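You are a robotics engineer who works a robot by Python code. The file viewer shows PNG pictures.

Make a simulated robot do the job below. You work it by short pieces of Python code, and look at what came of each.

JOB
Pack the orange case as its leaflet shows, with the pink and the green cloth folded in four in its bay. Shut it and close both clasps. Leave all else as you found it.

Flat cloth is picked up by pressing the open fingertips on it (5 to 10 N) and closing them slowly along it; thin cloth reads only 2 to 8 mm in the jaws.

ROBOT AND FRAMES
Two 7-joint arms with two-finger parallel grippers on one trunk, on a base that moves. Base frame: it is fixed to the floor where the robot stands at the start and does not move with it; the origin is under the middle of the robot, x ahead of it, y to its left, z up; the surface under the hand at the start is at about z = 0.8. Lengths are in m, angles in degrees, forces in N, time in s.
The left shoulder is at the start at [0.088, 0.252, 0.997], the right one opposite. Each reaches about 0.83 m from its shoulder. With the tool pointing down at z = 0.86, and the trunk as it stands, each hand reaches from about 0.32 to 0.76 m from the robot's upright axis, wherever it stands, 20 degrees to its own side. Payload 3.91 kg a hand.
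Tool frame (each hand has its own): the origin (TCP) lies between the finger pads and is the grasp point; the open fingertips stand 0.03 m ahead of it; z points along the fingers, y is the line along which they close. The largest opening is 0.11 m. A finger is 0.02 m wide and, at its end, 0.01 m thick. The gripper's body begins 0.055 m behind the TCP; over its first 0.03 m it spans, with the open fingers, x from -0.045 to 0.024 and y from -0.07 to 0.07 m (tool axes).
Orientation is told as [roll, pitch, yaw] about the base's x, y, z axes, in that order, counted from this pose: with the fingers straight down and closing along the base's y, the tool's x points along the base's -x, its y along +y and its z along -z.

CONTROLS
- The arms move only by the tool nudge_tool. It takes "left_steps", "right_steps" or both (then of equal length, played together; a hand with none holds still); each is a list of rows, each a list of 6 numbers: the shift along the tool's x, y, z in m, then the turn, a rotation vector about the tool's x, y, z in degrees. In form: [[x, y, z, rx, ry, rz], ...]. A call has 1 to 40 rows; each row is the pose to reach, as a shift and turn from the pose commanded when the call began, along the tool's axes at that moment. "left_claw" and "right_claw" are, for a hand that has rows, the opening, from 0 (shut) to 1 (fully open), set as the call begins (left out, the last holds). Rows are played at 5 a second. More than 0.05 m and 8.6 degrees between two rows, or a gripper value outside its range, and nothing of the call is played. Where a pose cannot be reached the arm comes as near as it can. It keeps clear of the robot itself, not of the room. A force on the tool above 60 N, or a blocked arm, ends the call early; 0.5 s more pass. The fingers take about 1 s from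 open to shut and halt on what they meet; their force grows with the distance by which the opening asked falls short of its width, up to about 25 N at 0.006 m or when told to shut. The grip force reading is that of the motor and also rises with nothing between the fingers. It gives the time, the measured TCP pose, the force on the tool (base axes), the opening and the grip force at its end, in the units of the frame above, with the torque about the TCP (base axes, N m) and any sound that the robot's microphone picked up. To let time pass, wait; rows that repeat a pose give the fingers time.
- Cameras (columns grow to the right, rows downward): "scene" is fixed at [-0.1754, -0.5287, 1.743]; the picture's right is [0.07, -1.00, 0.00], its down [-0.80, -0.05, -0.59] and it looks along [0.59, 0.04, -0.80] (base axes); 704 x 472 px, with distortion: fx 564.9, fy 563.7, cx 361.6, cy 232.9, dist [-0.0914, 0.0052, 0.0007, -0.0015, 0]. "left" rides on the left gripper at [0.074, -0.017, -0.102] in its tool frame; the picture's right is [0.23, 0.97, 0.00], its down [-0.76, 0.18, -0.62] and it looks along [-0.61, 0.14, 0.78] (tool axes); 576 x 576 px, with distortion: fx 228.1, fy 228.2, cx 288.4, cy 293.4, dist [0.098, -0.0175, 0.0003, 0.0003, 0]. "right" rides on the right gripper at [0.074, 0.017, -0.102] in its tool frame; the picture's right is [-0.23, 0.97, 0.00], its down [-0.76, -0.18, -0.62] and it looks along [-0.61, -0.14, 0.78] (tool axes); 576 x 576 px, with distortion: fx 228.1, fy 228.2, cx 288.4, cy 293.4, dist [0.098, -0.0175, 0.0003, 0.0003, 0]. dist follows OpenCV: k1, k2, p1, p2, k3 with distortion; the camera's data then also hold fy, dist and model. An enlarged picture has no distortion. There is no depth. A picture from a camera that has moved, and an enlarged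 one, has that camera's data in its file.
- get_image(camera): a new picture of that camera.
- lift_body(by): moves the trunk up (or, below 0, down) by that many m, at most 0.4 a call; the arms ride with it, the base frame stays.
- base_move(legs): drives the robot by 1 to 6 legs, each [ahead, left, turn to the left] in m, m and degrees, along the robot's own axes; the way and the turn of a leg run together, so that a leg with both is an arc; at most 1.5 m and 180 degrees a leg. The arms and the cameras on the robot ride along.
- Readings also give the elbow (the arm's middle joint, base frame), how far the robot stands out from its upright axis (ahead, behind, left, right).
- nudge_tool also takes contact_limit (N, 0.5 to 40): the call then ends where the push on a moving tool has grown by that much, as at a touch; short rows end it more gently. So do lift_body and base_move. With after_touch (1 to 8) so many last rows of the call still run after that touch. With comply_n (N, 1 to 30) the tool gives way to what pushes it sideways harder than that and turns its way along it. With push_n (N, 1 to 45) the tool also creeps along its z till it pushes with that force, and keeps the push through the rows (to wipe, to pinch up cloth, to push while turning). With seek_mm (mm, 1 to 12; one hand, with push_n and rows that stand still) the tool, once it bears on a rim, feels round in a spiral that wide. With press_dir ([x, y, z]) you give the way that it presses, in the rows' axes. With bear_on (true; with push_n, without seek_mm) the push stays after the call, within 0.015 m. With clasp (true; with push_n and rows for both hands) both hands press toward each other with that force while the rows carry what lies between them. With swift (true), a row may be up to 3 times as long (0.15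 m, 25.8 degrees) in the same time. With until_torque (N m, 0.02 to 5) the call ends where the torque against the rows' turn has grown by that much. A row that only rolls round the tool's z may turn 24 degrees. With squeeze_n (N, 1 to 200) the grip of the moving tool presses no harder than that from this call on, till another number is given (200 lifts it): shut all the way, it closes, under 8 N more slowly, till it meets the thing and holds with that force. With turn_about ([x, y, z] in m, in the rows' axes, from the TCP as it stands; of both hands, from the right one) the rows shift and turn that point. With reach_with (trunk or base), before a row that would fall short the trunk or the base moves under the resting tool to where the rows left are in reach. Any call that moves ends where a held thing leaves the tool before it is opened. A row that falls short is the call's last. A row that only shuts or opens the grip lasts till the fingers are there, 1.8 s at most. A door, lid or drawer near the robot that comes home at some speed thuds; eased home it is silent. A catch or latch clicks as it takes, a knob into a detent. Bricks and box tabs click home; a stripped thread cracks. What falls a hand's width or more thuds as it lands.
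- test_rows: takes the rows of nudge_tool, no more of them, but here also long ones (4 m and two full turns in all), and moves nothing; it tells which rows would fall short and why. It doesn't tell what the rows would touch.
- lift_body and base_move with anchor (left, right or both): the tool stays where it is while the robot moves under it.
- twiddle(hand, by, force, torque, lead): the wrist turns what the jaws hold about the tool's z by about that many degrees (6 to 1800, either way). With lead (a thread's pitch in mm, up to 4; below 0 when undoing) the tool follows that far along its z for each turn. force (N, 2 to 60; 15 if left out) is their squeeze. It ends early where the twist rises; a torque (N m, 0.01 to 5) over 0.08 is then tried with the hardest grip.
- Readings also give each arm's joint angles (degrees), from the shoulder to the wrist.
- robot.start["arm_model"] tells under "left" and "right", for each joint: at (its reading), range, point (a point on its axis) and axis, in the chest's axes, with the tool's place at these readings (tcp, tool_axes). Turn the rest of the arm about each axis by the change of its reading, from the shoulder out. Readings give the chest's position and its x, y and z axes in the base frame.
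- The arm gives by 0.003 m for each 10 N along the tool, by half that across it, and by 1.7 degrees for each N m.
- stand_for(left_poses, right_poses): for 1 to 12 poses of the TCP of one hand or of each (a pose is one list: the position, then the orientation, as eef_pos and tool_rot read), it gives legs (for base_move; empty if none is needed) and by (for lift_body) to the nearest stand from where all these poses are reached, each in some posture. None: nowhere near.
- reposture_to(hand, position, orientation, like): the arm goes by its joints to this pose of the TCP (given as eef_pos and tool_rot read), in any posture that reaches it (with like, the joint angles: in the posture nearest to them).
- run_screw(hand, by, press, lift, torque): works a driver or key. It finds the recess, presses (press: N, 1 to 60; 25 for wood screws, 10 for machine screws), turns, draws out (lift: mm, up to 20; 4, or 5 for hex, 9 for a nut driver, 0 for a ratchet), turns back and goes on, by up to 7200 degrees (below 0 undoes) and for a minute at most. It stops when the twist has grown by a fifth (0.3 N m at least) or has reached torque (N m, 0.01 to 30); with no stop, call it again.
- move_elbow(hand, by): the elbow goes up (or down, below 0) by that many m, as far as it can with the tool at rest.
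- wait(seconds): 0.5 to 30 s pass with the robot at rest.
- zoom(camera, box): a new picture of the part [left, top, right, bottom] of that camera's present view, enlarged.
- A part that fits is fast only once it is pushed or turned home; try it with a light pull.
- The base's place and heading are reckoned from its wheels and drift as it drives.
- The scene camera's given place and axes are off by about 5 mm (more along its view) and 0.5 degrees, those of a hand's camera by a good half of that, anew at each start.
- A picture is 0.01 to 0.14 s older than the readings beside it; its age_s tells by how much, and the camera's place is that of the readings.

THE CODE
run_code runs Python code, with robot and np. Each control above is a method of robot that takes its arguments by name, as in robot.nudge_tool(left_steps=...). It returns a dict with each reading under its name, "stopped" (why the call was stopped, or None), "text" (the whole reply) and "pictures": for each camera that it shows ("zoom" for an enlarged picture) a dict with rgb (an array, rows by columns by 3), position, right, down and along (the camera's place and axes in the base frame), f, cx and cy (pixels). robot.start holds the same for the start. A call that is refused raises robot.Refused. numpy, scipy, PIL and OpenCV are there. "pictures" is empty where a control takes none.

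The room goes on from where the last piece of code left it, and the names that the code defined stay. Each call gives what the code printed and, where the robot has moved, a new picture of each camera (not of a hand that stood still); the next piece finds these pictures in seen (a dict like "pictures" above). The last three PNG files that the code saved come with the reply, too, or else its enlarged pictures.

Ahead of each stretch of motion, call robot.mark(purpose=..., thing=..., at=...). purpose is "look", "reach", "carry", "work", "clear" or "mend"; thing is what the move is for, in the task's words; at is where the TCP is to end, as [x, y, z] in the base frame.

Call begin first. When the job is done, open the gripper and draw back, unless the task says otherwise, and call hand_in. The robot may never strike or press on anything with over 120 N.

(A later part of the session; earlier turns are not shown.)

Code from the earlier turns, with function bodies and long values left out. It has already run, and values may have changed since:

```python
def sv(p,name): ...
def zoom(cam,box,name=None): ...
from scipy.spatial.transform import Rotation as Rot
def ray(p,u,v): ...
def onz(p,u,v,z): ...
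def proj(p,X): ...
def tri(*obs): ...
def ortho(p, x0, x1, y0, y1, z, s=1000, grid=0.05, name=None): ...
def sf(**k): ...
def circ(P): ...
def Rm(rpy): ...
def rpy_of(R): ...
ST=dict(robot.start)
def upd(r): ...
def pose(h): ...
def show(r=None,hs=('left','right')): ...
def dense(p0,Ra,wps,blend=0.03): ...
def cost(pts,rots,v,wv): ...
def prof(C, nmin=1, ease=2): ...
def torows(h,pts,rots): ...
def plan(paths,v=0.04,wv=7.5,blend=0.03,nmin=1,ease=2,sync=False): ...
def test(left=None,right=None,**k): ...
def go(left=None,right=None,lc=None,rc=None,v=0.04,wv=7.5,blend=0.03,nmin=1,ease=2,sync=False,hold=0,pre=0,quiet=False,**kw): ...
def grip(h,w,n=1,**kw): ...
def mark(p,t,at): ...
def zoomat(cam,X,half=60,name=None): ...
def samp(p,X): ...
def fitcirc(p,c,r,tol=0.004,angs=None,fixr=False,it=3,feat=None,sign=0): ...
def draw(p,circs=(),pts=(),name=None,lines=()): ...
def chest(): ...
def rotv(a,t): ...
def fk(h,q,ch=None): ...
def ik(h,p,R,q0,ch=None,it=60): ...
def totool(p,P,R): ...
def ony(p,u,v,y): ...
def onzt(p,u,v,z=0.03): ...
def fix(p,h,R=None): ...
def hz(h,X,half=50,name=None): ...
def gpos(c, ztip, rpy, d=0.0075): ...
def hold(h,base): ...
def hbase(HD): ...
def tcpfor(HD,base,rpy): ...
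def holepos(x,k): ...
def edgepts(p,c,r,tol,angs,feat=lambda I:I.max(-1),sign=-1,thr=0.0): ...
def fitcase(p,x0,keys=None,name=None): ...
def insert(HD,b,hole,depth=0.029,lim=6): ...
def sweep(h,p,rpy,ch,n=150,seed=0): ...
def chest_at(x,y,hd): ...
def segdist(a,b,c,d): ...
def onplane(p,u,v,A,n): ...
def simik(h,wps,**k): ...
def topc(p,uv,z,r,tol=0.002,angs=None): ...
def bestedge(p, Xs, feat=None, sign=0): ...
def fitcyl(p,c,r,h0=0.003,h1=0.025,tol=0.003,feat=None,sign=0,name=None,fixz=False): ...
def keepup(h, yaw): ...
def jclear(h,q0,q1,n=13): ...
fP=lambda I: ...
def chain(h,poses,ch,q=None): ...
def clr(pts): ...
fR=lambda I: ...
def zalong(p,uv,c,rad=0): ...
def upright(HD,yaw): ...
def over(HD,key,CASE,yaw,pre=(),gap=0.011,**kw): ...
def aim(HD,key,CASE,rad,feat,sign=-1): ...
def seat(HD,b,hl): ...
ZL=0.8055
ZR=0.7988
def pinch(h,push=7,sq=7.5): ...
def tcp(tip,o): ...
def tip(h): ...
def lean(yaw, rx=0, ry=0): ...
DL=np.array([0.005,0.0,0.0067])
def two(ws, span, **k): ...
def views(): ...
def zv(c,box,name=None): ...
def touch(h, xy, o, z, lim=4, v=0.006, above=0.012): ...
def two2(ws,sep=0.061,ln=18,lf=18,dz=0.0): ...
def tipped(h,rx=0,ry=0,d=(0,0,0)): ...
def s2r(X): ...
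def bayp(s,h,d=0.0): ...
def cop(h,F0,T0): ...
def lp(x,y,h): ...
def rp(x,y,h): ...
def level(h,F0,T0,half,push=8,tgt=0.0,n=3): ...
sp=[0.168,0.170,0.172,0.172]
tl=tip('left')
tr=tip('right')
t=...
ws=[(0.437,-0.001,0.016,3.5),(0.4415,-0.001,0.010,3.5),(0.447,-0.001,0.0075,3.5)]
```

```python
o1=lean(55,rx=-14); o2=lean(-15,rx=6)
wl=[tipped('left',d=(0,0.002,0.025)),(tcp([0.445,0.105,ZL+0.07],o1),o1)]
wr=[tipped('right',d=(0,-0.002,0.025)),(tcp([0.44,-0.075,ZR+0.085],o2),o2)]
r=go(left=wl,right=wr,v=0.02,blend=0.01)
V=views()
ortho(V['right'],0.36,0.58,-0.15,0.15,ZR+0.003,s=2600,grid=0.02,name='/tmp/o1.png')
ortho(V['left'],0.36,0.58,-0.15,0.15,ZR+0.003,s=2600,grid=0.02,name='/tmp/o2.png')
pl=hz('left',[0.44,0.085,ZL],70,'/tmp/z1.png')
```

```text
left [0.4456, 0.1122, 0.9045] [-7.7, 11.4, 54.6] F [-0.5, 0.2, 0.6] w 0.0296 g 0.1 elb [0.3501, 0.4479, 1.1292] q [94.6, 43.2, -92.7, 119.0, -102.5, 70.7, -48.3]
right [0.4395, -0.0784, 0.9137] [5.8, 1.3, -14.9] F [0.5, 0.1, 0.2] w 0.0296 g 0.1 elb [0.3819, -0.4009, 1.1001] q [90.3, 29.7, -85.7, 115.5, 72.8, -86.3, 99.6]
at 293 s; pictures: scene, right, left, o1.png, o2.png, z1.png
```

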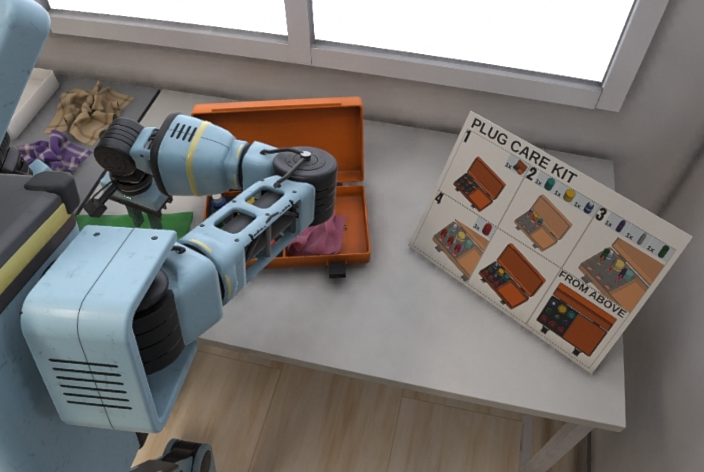

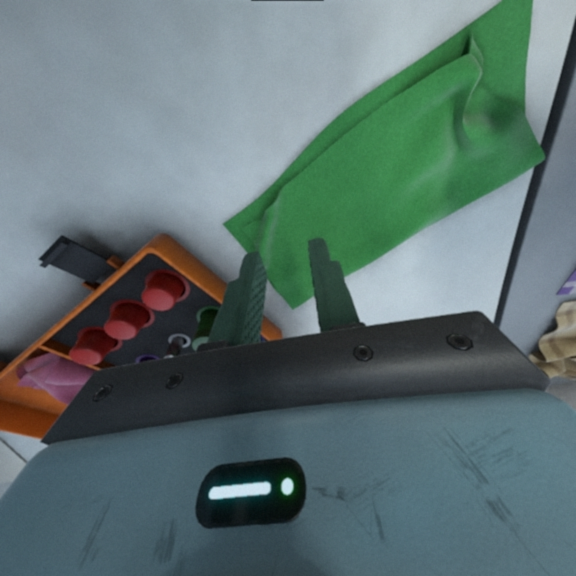

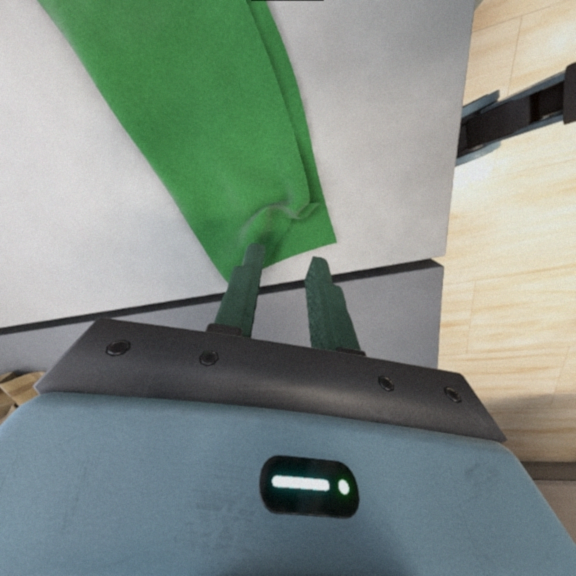

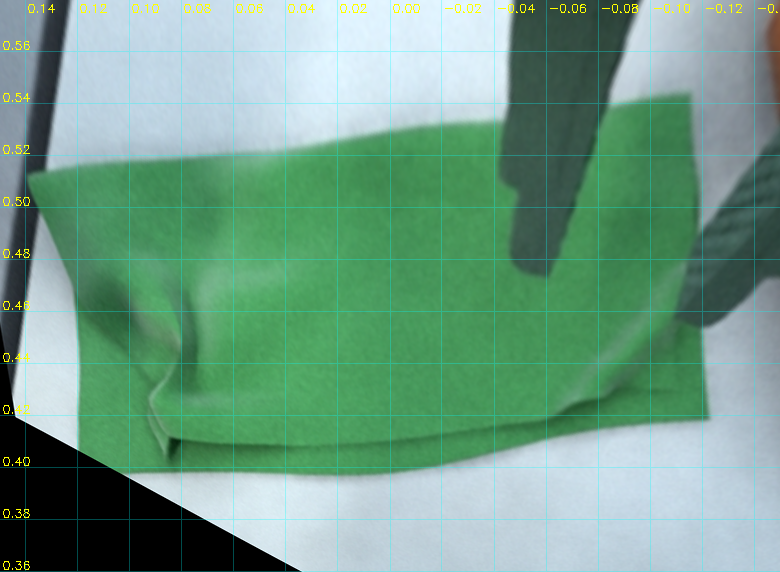

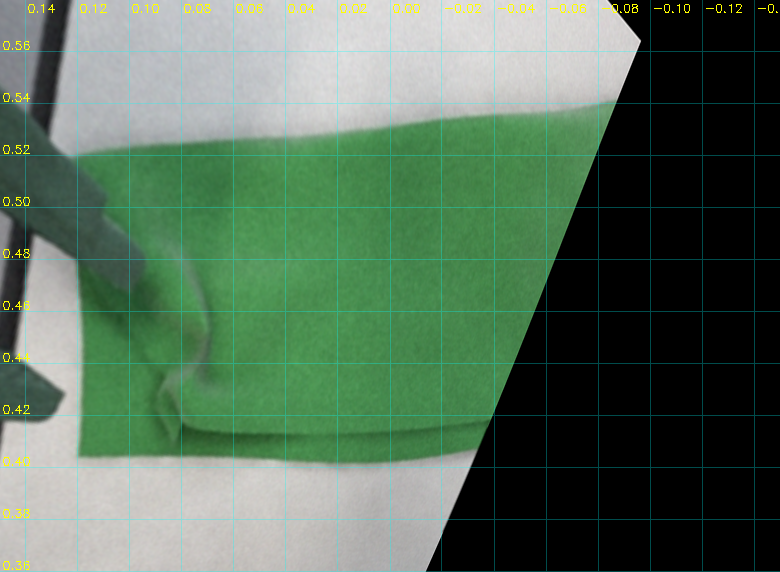

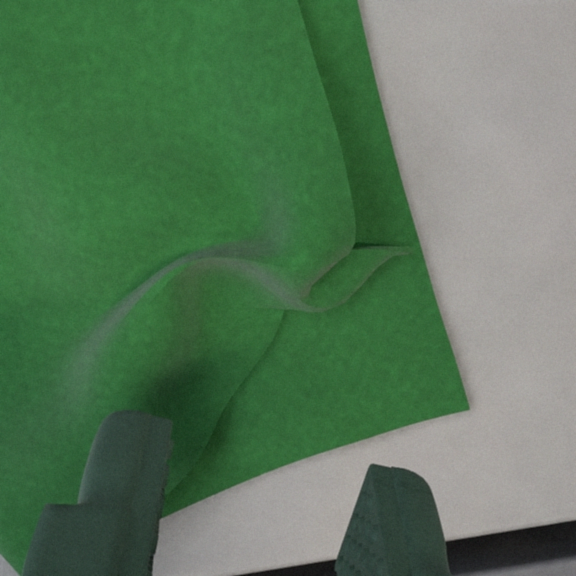

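```python
o1=lean(68,rx=0); xy=np.array([0.448,0.092])+DL[:2]
mark('work','green cloth',np.r_[xy+[-0.004,0.024],ZL+0.033])
r=go(left=[(np.r_[xy,ZL+0.03+0.022],o1)],lc=0.0,v=0.02,squeeze_n=200)
r=go(left=[(np.r_[xy,ZL+0.03-0.004],o1)],v=0.005,ease=1,contact_limit=2.0)
pl=zv('left',[205,165,405,365],'/tmp/z0.png')
P,R=pose('left'); d=R.T@np.array([-0.004,0.024,0])
r=upd(robot.nudge_tool(left_steps=[list(np.r_[d[:2]*k/5,0,0,0,0]) for k in range(1,6)],push_n=2.5)); show(r,['left'])
V=views()
ortho(V['right'],0.36,0.58,-0.15,0.15,ZR+0.003,s=2600,grid=0.02,name='/tmp/o1.png')
pl=zv('left',[205,165,405,365],'/tmp/z1.png')
```

```text
left [0.4527, 0.0924, 0.8578] [-0.1, 0.2, 68.1] F [-0.9, 0.1, 0.7] w 0.0 g 19.9 elb [0.3828, 0.3882, 1.108] q [92.9, 31.0, -97.2, 110.4, -109.2, 80.3, -29.8]
STOPPED: stopped in row 7 (left hand): the force on the tool changed by as much as was asked; the commanded pose now lies on the row's line, as far along as the tool got
left [0.4534, 0.092, 0.8371] [-0.1, 0.3, 68.0] F [-0.6, 0.2, 1.8] w 0.0 g 19.8 elb [0.3809, 0.3849, 1.0971] q [91.0, 30.4, -98.2, 108.4, -111.3, 78.5, -30.6]
left [0.449, 0.1155, 0.8368] [-0.1, 0.0, 68.0] F [-0.1, -0.3, 2.8] w 0.0 g 19.5 elb [0.3711, 0.4049, 1.101] q [91.0, 34.2, -98.7, 111.0, -111.9, 78.2, -31.6]
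at 298 s; pictures: scene, left, z0.png, o1.png, z1.png
```

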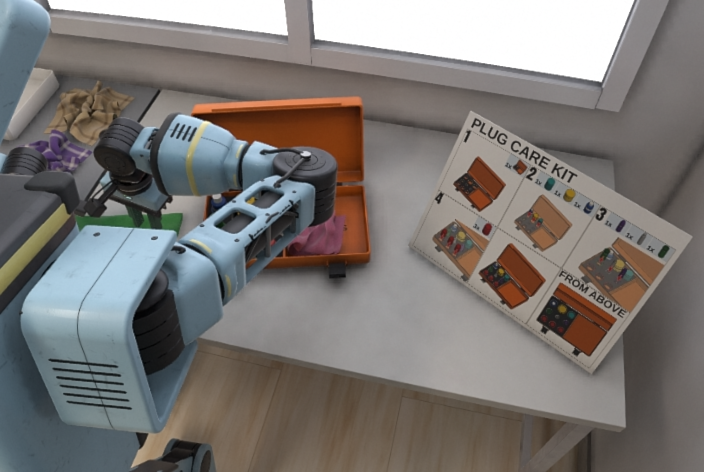

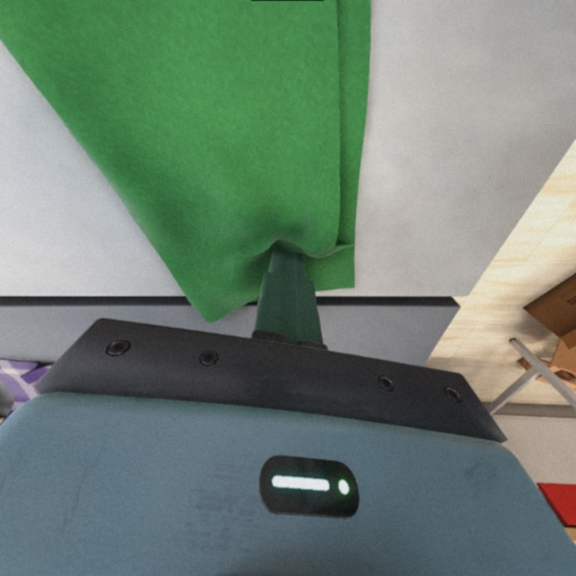

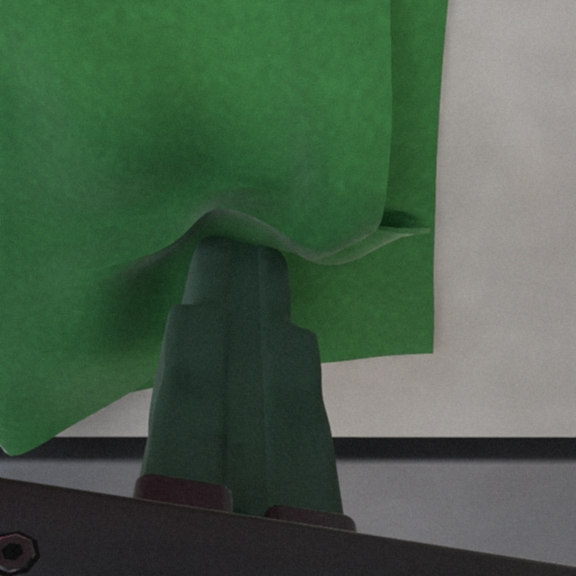

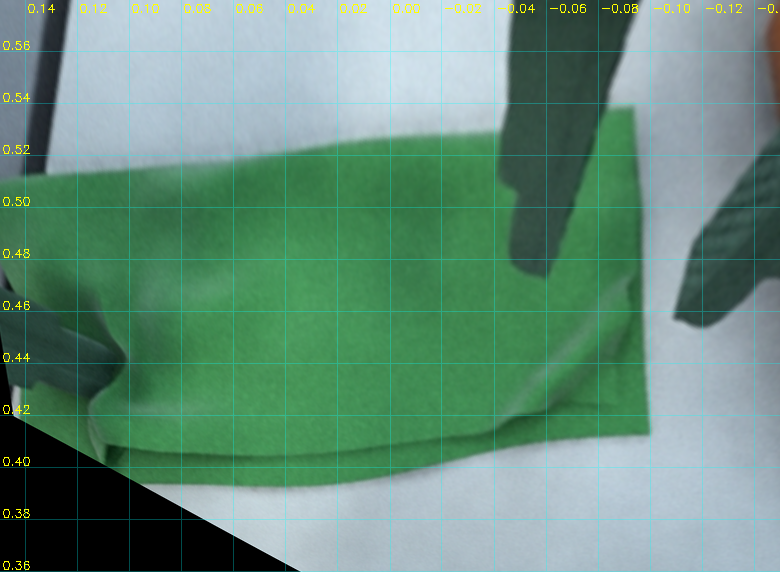

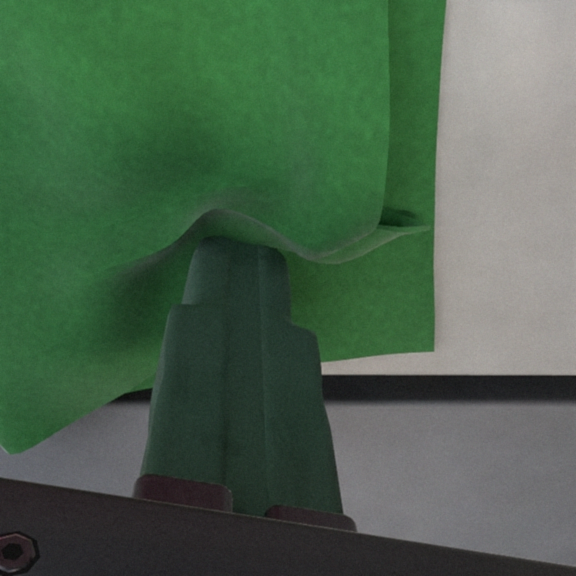

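```python
o2=lean(-15,rx=2); xy=np.array([0.445,-0.045])
mark('mend','green cloth',rp(0.448,-0.068,0.002))
t=test(right=[(rp(*xy,0.0),o2)])
r=go(right=[(rp(*xy,0.018),o2)],v=0.025,rc=0.012)
r=go(right=[(rp(*xy,-0.005),o2)],v=0.005,ease=1,contact_limit=4.0)
P,R=pose('right'); d=R.T@np.array([0.005,-0.022,0])
r=upd(robot.nudge_tool(right_steps=[[0.]*6]+[list(np.r_[d*k/5,0,0,0]) for k in range(1,6)],push_n=8)); show(r,['right','left'])
V=views()
ortho(V['right'],0.36,0.58,-0.15,0.15,ZR+0.003,s=2600,grid=0.02,name='/tmp/o1.png')
pl=zv('left',[205,165,405,365],'/tmp/z1.png')
```

```text
5 rows: every row is in reach
right [0.4451, -0.0451, 0.8469] [1.8, 0.7, -15.0] F [0.6, 0.2, 0.1] w 0.0117 g 0.0 elb [0.3878, -0.353, 1.0661] q [85.5, 20.9, -90.6, 104.4, 66.1, -84.9, 99.2]
STOPPED: stopped in row 6 (right hand): the force on the tool changed by as much as was asked; the commanded pose now lies on the row's line, as far along as the tool got
right [0.4444, -0.0449, 0.8308] [1.9, 0.2, -15.0] F [0.5, -0.3, 1.6] w 0.0117 g 0.2 elb [0.3841, -0.352, 1.0581] q [83.9, 20.7, -91.4, 103.3, 64.0, -83.6, 98.8]
right [0.4503, -0.065, 0.8305] [2.2, 0.2, -14.9] F [0.8, 2.9, 8.4] w 0.0109 g 0.1 elb [0.379, -0.3701, 1.06] q [83.8, 24.0, -90.9, 104.4, 64.1, -82.8, 96.5]
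left [0.4482, 0.116, 0.8374] [0.0, 0.0, 68.0] F [-0.4, -0.9, 1.4] w 0.0 g 19.6 elb [0.3711, 0.4049, 1.101] q [91.0, 34.4, -98.6, 111.1, -111.8, 78.3, -31.7]
at 303 s; pictures: scene, right, o1.png, z1.png
```

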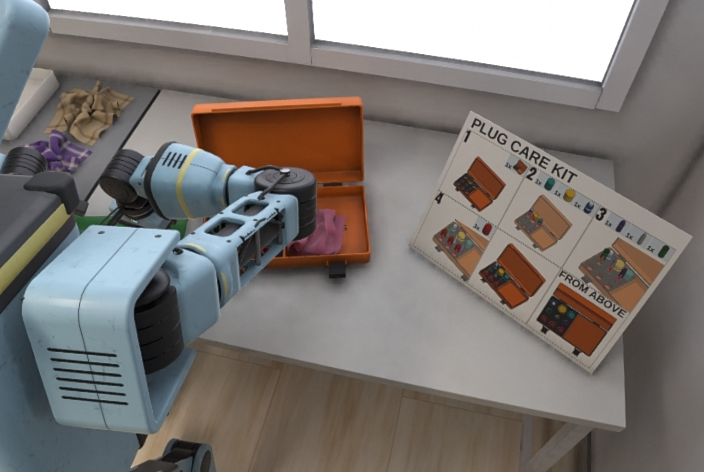

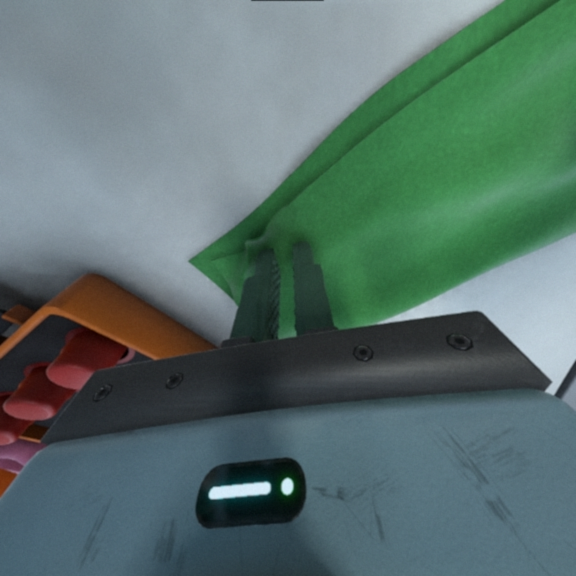

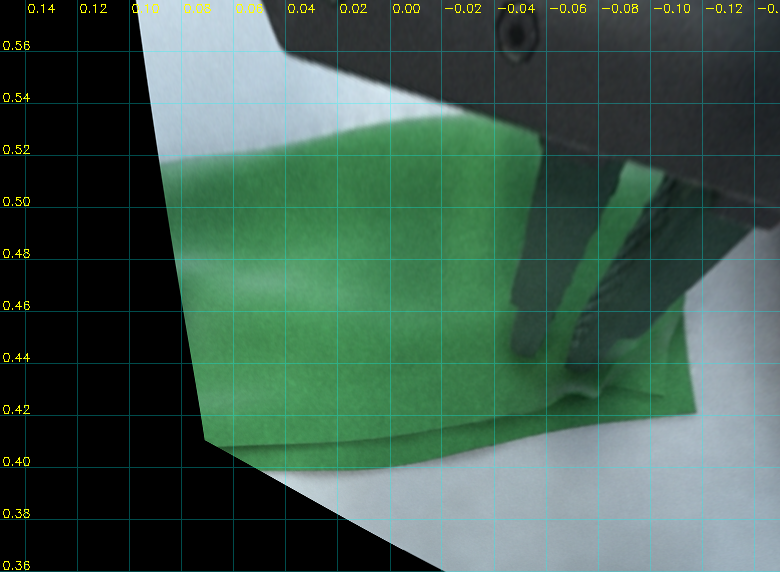

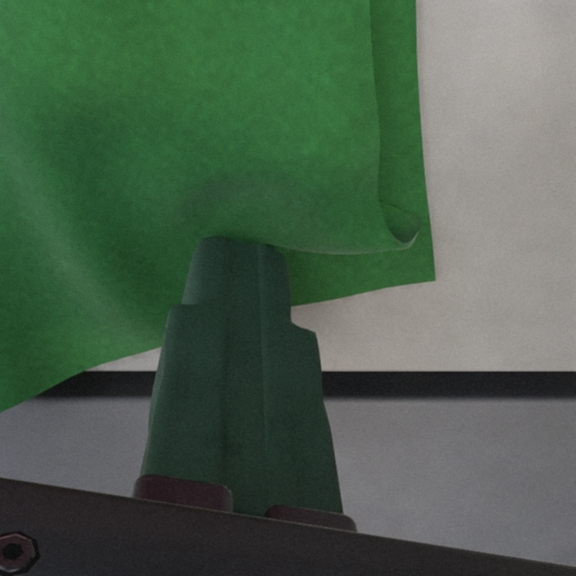

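```python
oF=lean(184,ry=14); oN=lean(4,ry=-8)
wl=[(lp(0.446,0.118,0.03),lean(75)),(lp(0.47,0.125,0.075),lean(125,ry=6)),(tcp([0.522,0.075,ZL+0.08],oF),oF)]
wr=[(rp(0.448,-0.066,0.03),lean(-14)),(rp(0.43,-0.07,0.06),lean(-5,ry=-3)),(tcp([0.405,-0.03,ZR+0.07],oN),oN)]
t=test(left=wl,right=wr,sync=True)
if 'fall short' not in t['text']:
    mark('reach','green cloth',rp(0.402,0.003,0))
    r=go(left=wl,right=wr,sync=True,v=0.03,blend=0.015,lc=0.04,rc=0.04)
    V=views()
    ortho(V['right'],0.36,0.58,-0.15,0.15,ZR+0.003,s=2600,grid=0.02,name='/tmp/o1.png')
    ortho(V['left'],0.36,0.58,-0.15,0.15,ZR+0.003,s=2600,grid=0.02,name='/tmp/o2.png')
```

```text
18 rows: every row is in reach
left [0.5302, 0.0754, 0.914] [-0.9, -14.0, -176.0] F [-0.4, -0.2, 0.3] w 0.04 g 0.1 elb [0.4071, 0.3329, 1.116] q [94.1, 20.9, -84.5, 83.2, -92.0, 94.7, 66.2]
right [0.4009, -0.0315, 0.8948] [-0.7, -7.7, 3.9] F [0.8, 0.2, 0.1] w 0.04 g 0.0 elb [0.4011, -0.339, 1.0901] q [90.5, 18.4, -93.2, 118.1, 62.0, -92.0, 95.9]
at 307 s; pictures: scene, right, left, o1.png, o2.png
```

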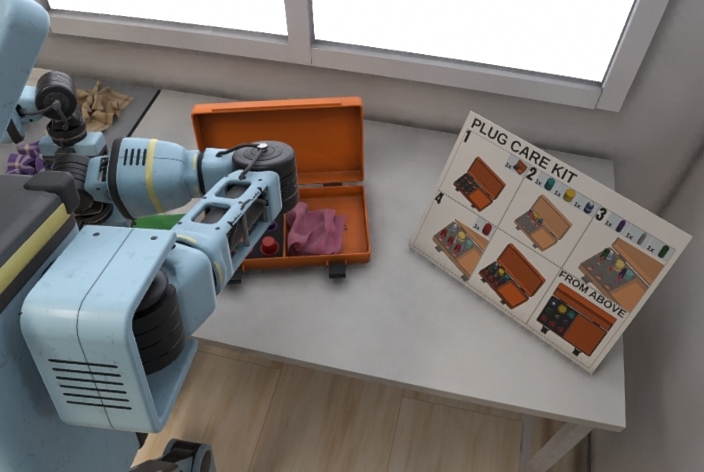

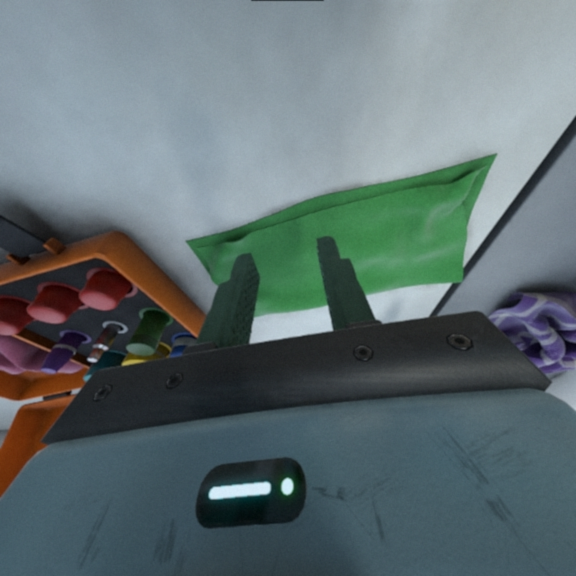

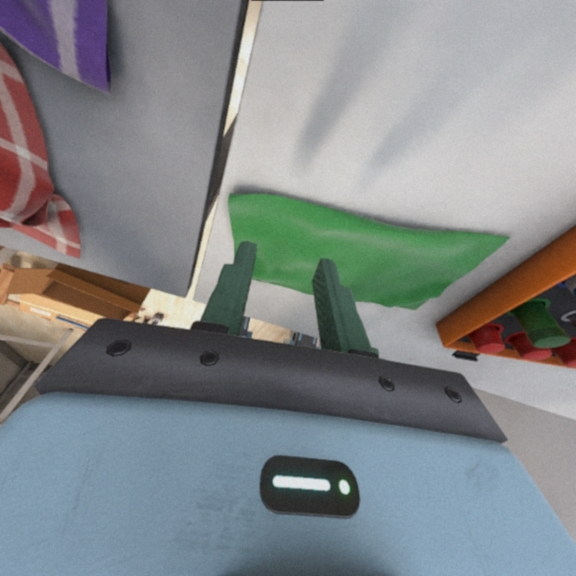

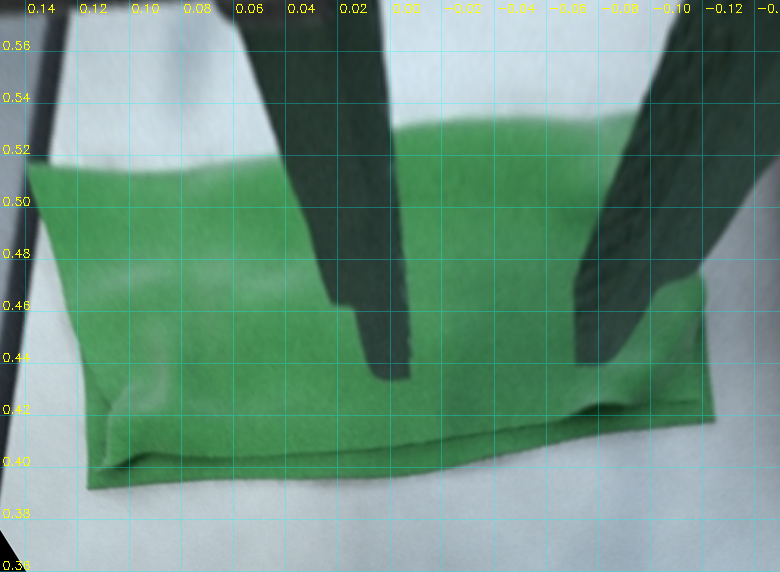

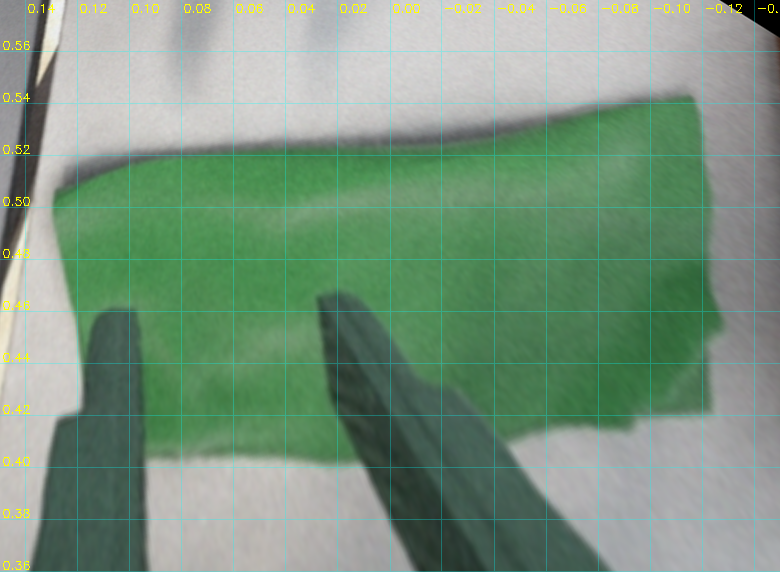

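```python
Rz6=Rot.from_euler('z',6.5,degrees=True).as_matrix()
RN=Rz6@Rm(lean(0,rx=-0.3,ry=-14)); RF=Rz6@Rm(lean(180,ry=14))
tN=np.array([0.409,-0.0035,ZR]); tF=np.array([0.5105,0.005,ZR])+DL
def tc(t,R,h): return (t+[0,0,h]-0.03*R[:,2],R)
wl=[tc(tF+[0.002,0.01,0],RF,0.04),tc(tF,RF,0.02)]; wr=[tc(tN+[-0.001,-0.005,0],RN,0.035),tc(tN,RN,0.018)]
t=test(left=wl+[tc(tF,RF,0.0)],right=wr+[tc(tN,RN,0.0)])
if 'fall short' not in t['text']:
    r=go(left=wl,right=wr,v=0.025,blend=0.01)
    F0=np.array(ST['right_ft_force']);T0=np.array(ST['right_wrist_torque'])
    F0l=np.array(ST['left_ft_force']);T0l=np.array(ST['left_wrist_torque'])
    pr=hz('right',tN,70,'/tmp/z1.png')
    def foot(t,R,gap):
        L=[]
        for s in(-1,1):
            c=[t+R@np.array([a,s*(gap/2+b),0])*[1,1,0] for a,b in((-.01,0),(.01,0),(.01,.01),(-.01,.01))]
            L+=[(c[i],c[(i+1)%4]) for i in range(4)]
        return L
    draw(pr,lines=foot(tN+[0,0,0.001],RN,0.04),name='/tmp/z1.png')
    pl=hz('left',tF,70); draw(pl,lines=foot(tF+[0,0,0.001],RF,0.04),name='/tmp/z2.png')
```

```text
5 rows: every row is in reach
left [0.5226, 0.0052, 0.8543] [-0.4, -13.8, -173.2] F [-0.7, 0.0, 0.9] w 0.04 g 0.1 elb [0.4079, 0.2699, 1.084] q [89.1, 9.9, -87.2, 73.0, -96.3, 88.5, 69.7]
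right [0.4015, -0.0037, 0.8464] [-0.3, -13.8, 6.6] F [0.7, 0.1, 0.4] w 0.04 g 0.2 elb [0.396, -0.3121, 1.0629] q [86.2, 13.7, -99.0, 113.6, 49.5, -88.2, 96.5]
at 308 s; pictures: scene, right, left, z1.png, z2.png
```

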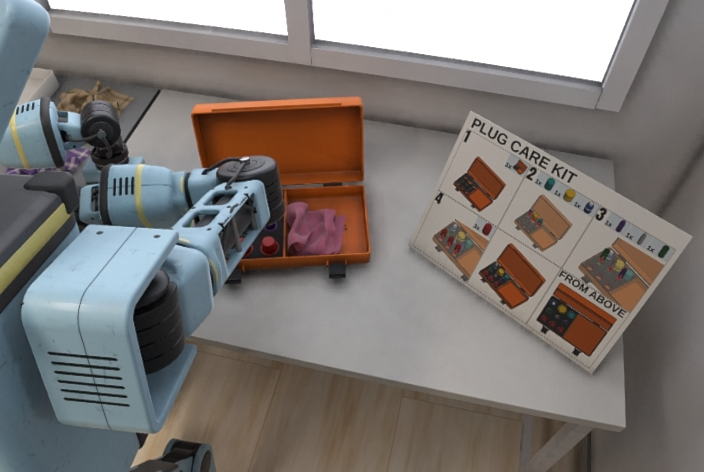

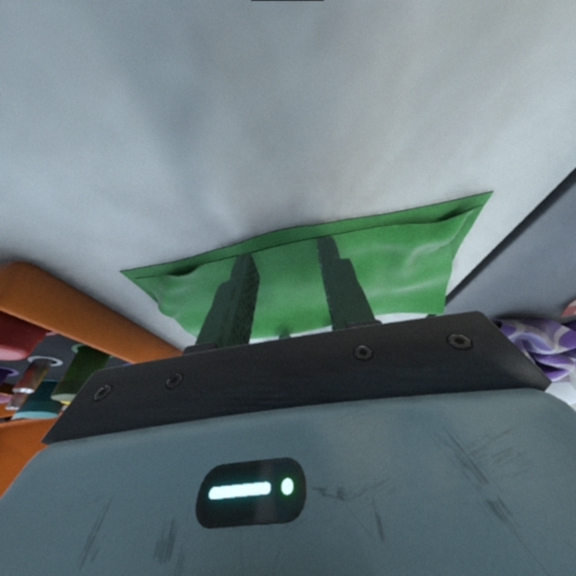

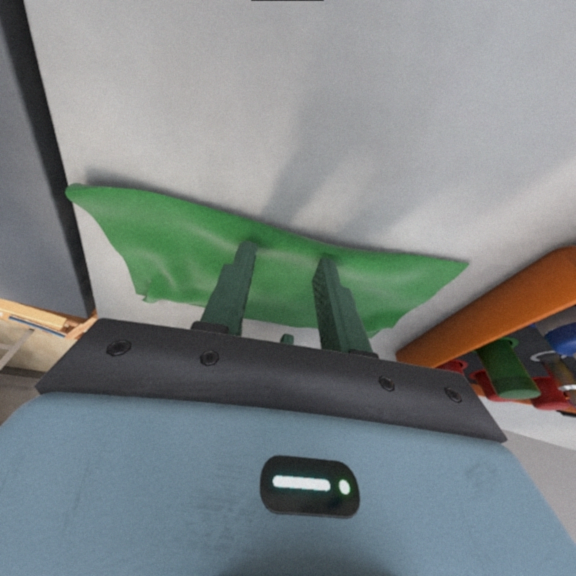

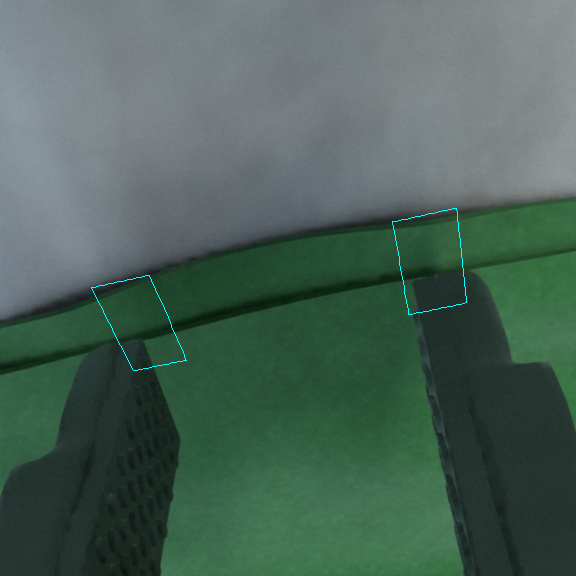

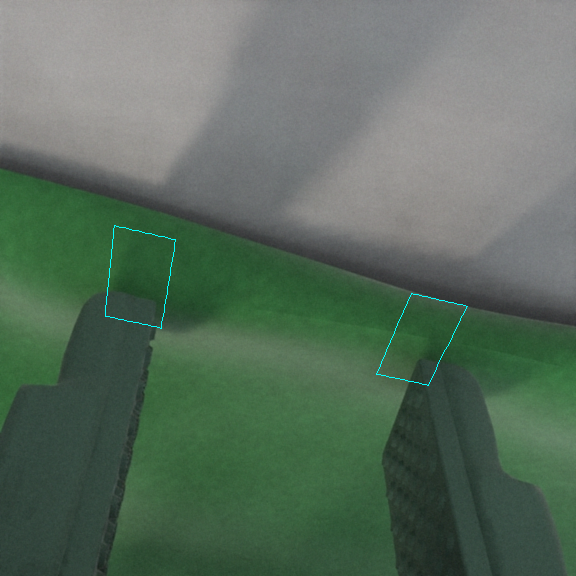

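```python
tN=tN+[0.003,0.0003,0]; tF=tF+[-0.003,0,0]; RF=Rot.from_euler('z',3.5,degrees=True).as_matrix()@Rm(lean(180,ry=14))
r=go(right=[tc(tN,RN,0.010),tc(tN,RN,-0.004)],left=[tc(tF,RF,0.012),tc(tF,RF,0.0055)],v=0.005,blend=0.003,ease=1,contact_limit=3.5)
print(tip('right')[2]-ZR,tip('left')[2]-ZL)
r=go(left=[tc(tF,RF,-0.004)],v=0.004,ease=1,contact_limit=3.5)
r=upd(robot.nudge_tool(left_steps=[[0.]*6]*2,right_steps=[[0.]*6]*2,push_n=7)); show(r,['left','right'])
print(tip('right')[2]-ZR,tip('left')[2]-ZL)
cop('right',F0,T0);cop('left',F0l,T0l)
pr=zv('right',[200,170,380,350],'/tmp/z1.png');pl=zv('left',[200,170,380,350],'/tmp/z2.png')
```

```text
STOPPED: stopped in row 6 (right hand): the force on the tool changed by as much as was asked; the commanded pose now lies on the row's line, as far along as the tool got
left [0.5191, 0.0054, 0.8453] [0.1, -14.2, -176.8] F [-0.4, 0.1, 0.4] w 0.04 g 0.1 elb [0.407, 0.2693, 1.0791] q [88.5, 9.7, -87.7, 72.7, -96.5, 88.1, 66.1]
right [0.4049, -0.0038, 0.8314] [-0.3, -14.4, 6.6] F [0.4, -0.1, 1.3] w 0.04 g 0.1 elb [0.394, -0.3119, 1.0598] q [85.8, 13.6, -100.8, 111.9, 47.9, -86.1, 96.5]
0.0035429034790906977 0.01071668379962587
STOPPED: stopped in row 4 (left hand): the force on the tool changed by as much as was asked; the commanded pose now lies on the row's line, as far along as the tool got
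left [0.5201, 0.0056, 0.8413] [0.2, -14.2, -176.8] F [-1.1, -0.3, 2.2] w 0.04 g 0.0 elb [0.4069, 0.2668, 1.078] q [88.2, 9.5, -87.8, 72.0, -96.7, 87.8, 65.6]
left [0.5188, 0.0058, 0.8402] [0.2, -14.1, -176.8] F [-1.1, -0.1, 4.4] w 0.04 g 0.1 elb [0.4061, 0.2679, 1.0771] q [88.0, 9.6, -87.9, 72.1, -96.8, 87.6, 65.7]
right [0.4053, -0.0036, 0.8312] [-0.2, -14.4, 6.6] F [-0.6, -0.7, 5.4] w 0.04 g 0.0 elb [0.394, -0.3119, 1.0598] q [85.8, 13.6, -100.8, 111.7, 47.9, -85.9, 96.3]
0.003342682194343416 0.0056040168052240436
dF [-1.3 -0.8  5. ] dT [-0.02 -0.01  0.  ] cop tool x,y [-0.0095 -0.0003]
dF [-0.4 -0.1  3.5] dT [-0.03  0.   -0.03] cop tool x,y [0.0029 0.0079]
at 312 s; pictures: scene, right, left, z1.png, z2.png
```

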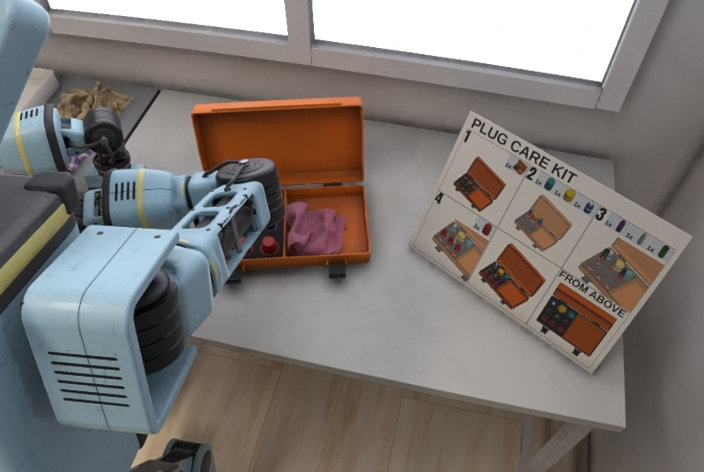

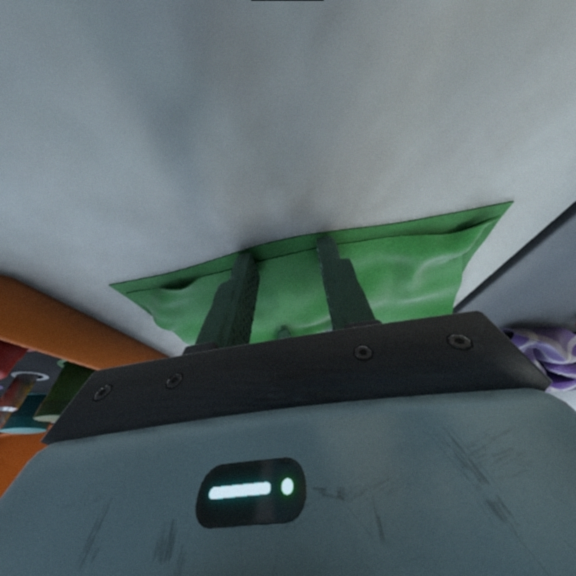

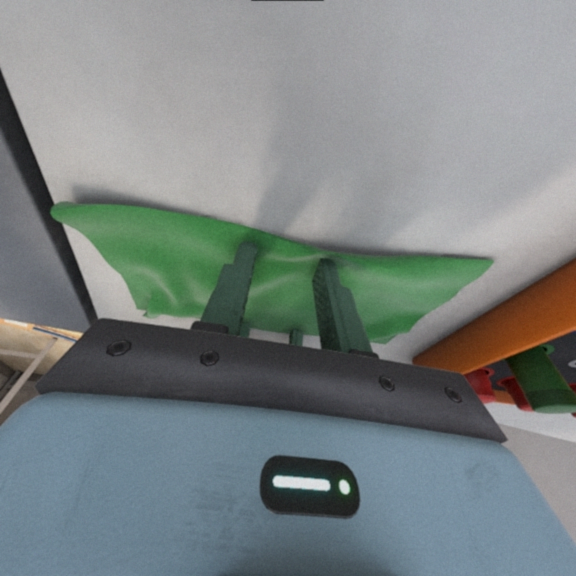

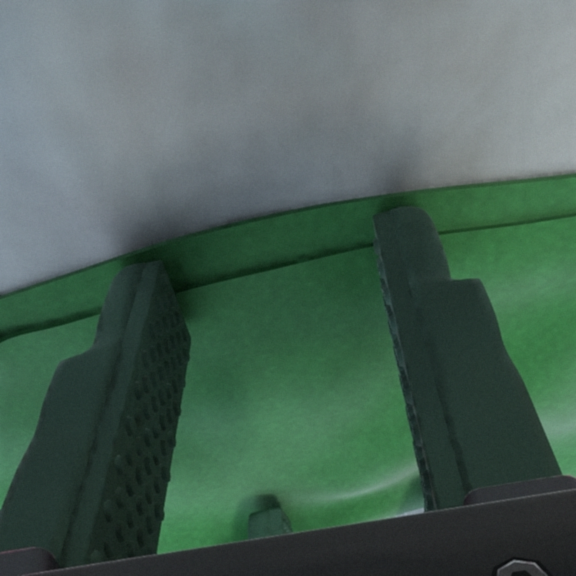

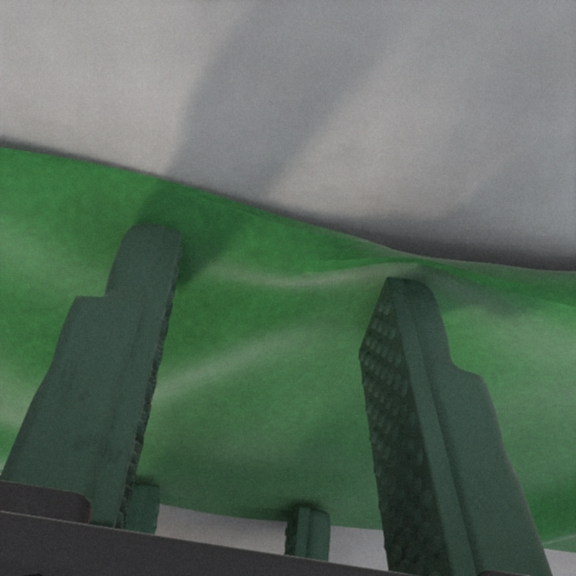

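```python
r=upd(robot.nudge_tool(left_steps=[[0.]*6]*2,right_steps=[[0.]*6]*2,push_n=8)); show(r,['left','right'])
r=upd(robot.nudge_tool(left_steps=[[0.]*6]*4,right_steps=[[0.]*6]*4,left_claw=0.0,right_claw=0.0,push_n=8,squeeze_n=7.5)); show(r,['left','right'])
pr=zv('right',[180,150,400,370],'/tmp/z1.png');pl=zv('left',[180,150,400,370],'/tmp/z2.png')
```

```text
left [0.5185, 0.0059, 0.8388] [0.2, -14.1, -176.8] F [0.0, 0.4, 5.4] w 0.0398 g 0.1 elb [0.406, 0.2679, 1.0759] q [87.9, 9.6, -88.0, 72.0, -96.9, 87.4, 65.6]
right [0.4058, -0.0036, 0.8308] [-0.2, -14.4, 6.6] F [-0.5, -1.2, 7.9] w 0.04 g 0.0 elb [0.394, -0.3119, 1.0598] q [85.7, 13.6, -100.7, 111.7, 47.9, -85.9, 96.3]
left [0.518, 0.0057, 0.8389] [0.3, -14.0, -176.8] F [-1.2, 1.3, 8.1] w 0.0062 g 5.2 elb [0.406, 0.2689, 1.0759] q [87.9, 9.8, -88.0, 72.4, -97.1, 87.3, 65.8]
right [0.4062, -0.0034, 0.8308] [0.0, -14.5, 6.7] F [1.0, -0.3, 8.9] w 0.0034 g 7.7 elb [0.3938, -0.3131, 1.059] q [85.6, 13.8, -100.5, 111.7, 47.6, -85.7, 96.0]
at 316 s; pictures: scene, right, left, z1.png, z2.png
```

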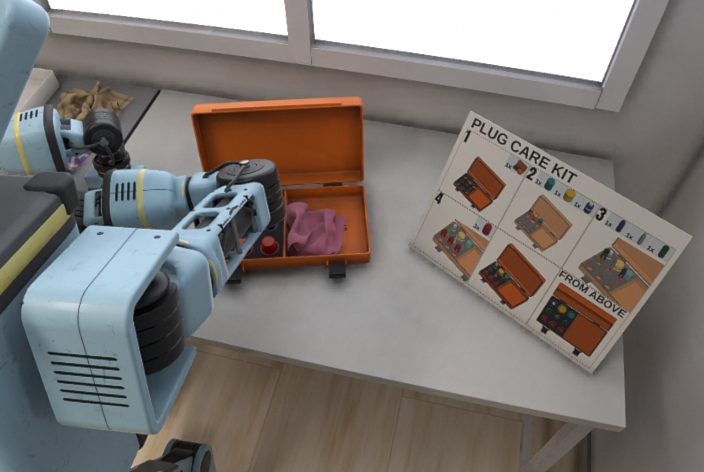

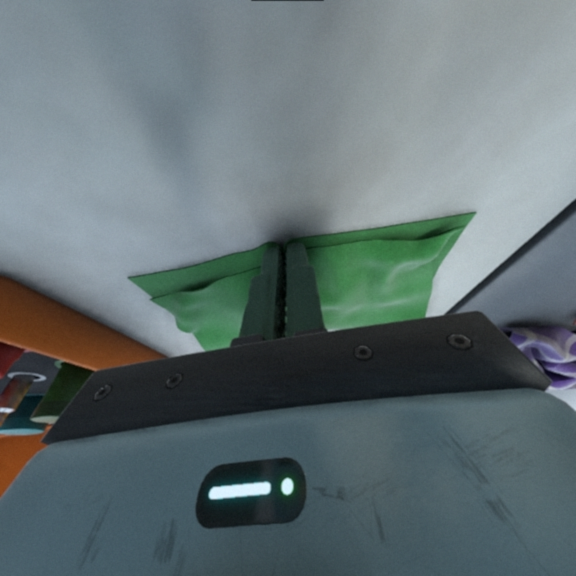

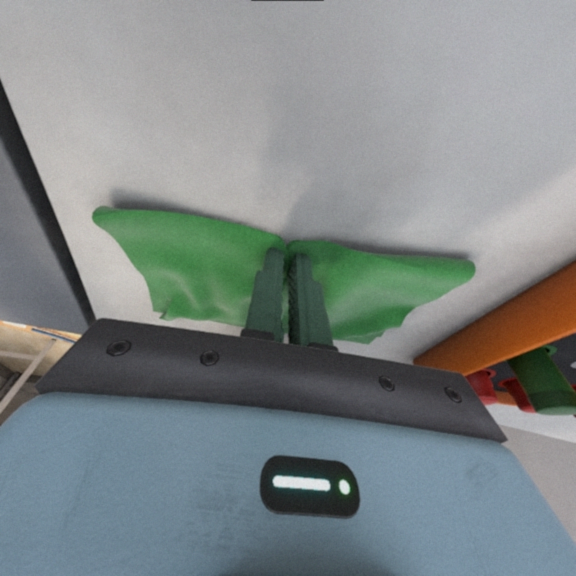

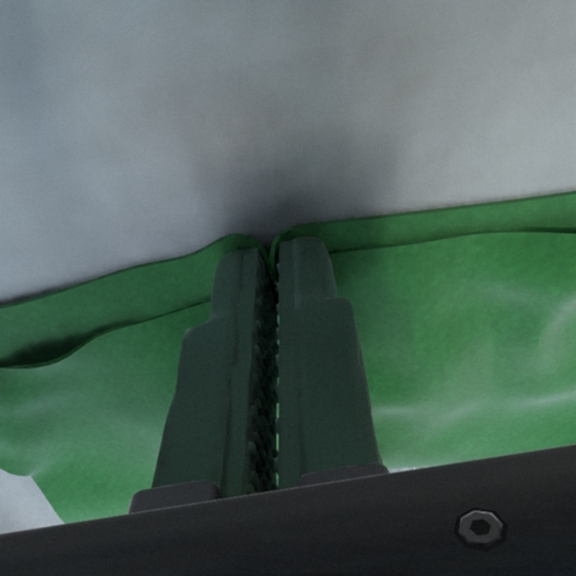

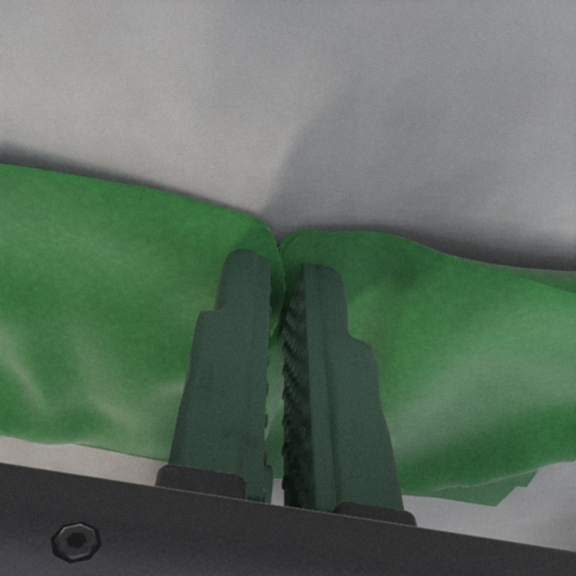

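```python
PL0,RL0=pose('left'); PR0,RR0=pose('right')
def both(ds): return dict(left=[(PL0+np.array(d),RL0) for d in ds],right=[(PR0+np.array(d),RR0) for d in ds])
v6=np.array([-0.11,0.994,0])
ds=[[0,0,0.03],[0.003,-0.005,0.09],[0.008,-0.035,0.128]]
ds2=[[0.008,-0.035,0.108],[0.006,-0.012,0.085],[0.003,0.025,0.058],[0.0,0.055,0.028],[0,0.066,0.010]]
t=test(**both(ds+ds2),sync=True,v=0.02)
if 'fall short' not in t['text']:
    mark('work','green cloth',PR0+ds[-1])
    r=go(**both(ds),sync=True,v=0.015,lc=0,rc=0,squeeze_n=200,blend=0.015)
    pr=zv('right',[170,130,410,370],'/tmp/z1.png');pl=zv('left',[170,130,410,370],'/tmp/z2.png')
```

```text
17 rows: every row is in reach
left [0.527, -0.0295, 0.9637] [0.2, -14.1, -176.4] F [-1.5, -0.1, 0.5] w 0.0023 g 24.6 elb [0.4248, 0.2452, 1.1371] q [98.4, 5.6, -81.8, 73.3, -89.4, 97.8, 71.7]
right [0.4146, -0.0386, 0.9564] [-0.1, -14.3, 6.7] F [1.1, 0.2, -0.1] w 0.0034 g 7.8 elb [0.4078, -0.349, 1.1209] q [95.8, 20.3, -88.1, 124.1, 63.1, -96.3, 94.9]
at 320 s; pictures: scene, right, left, z1.png, z2.png
```

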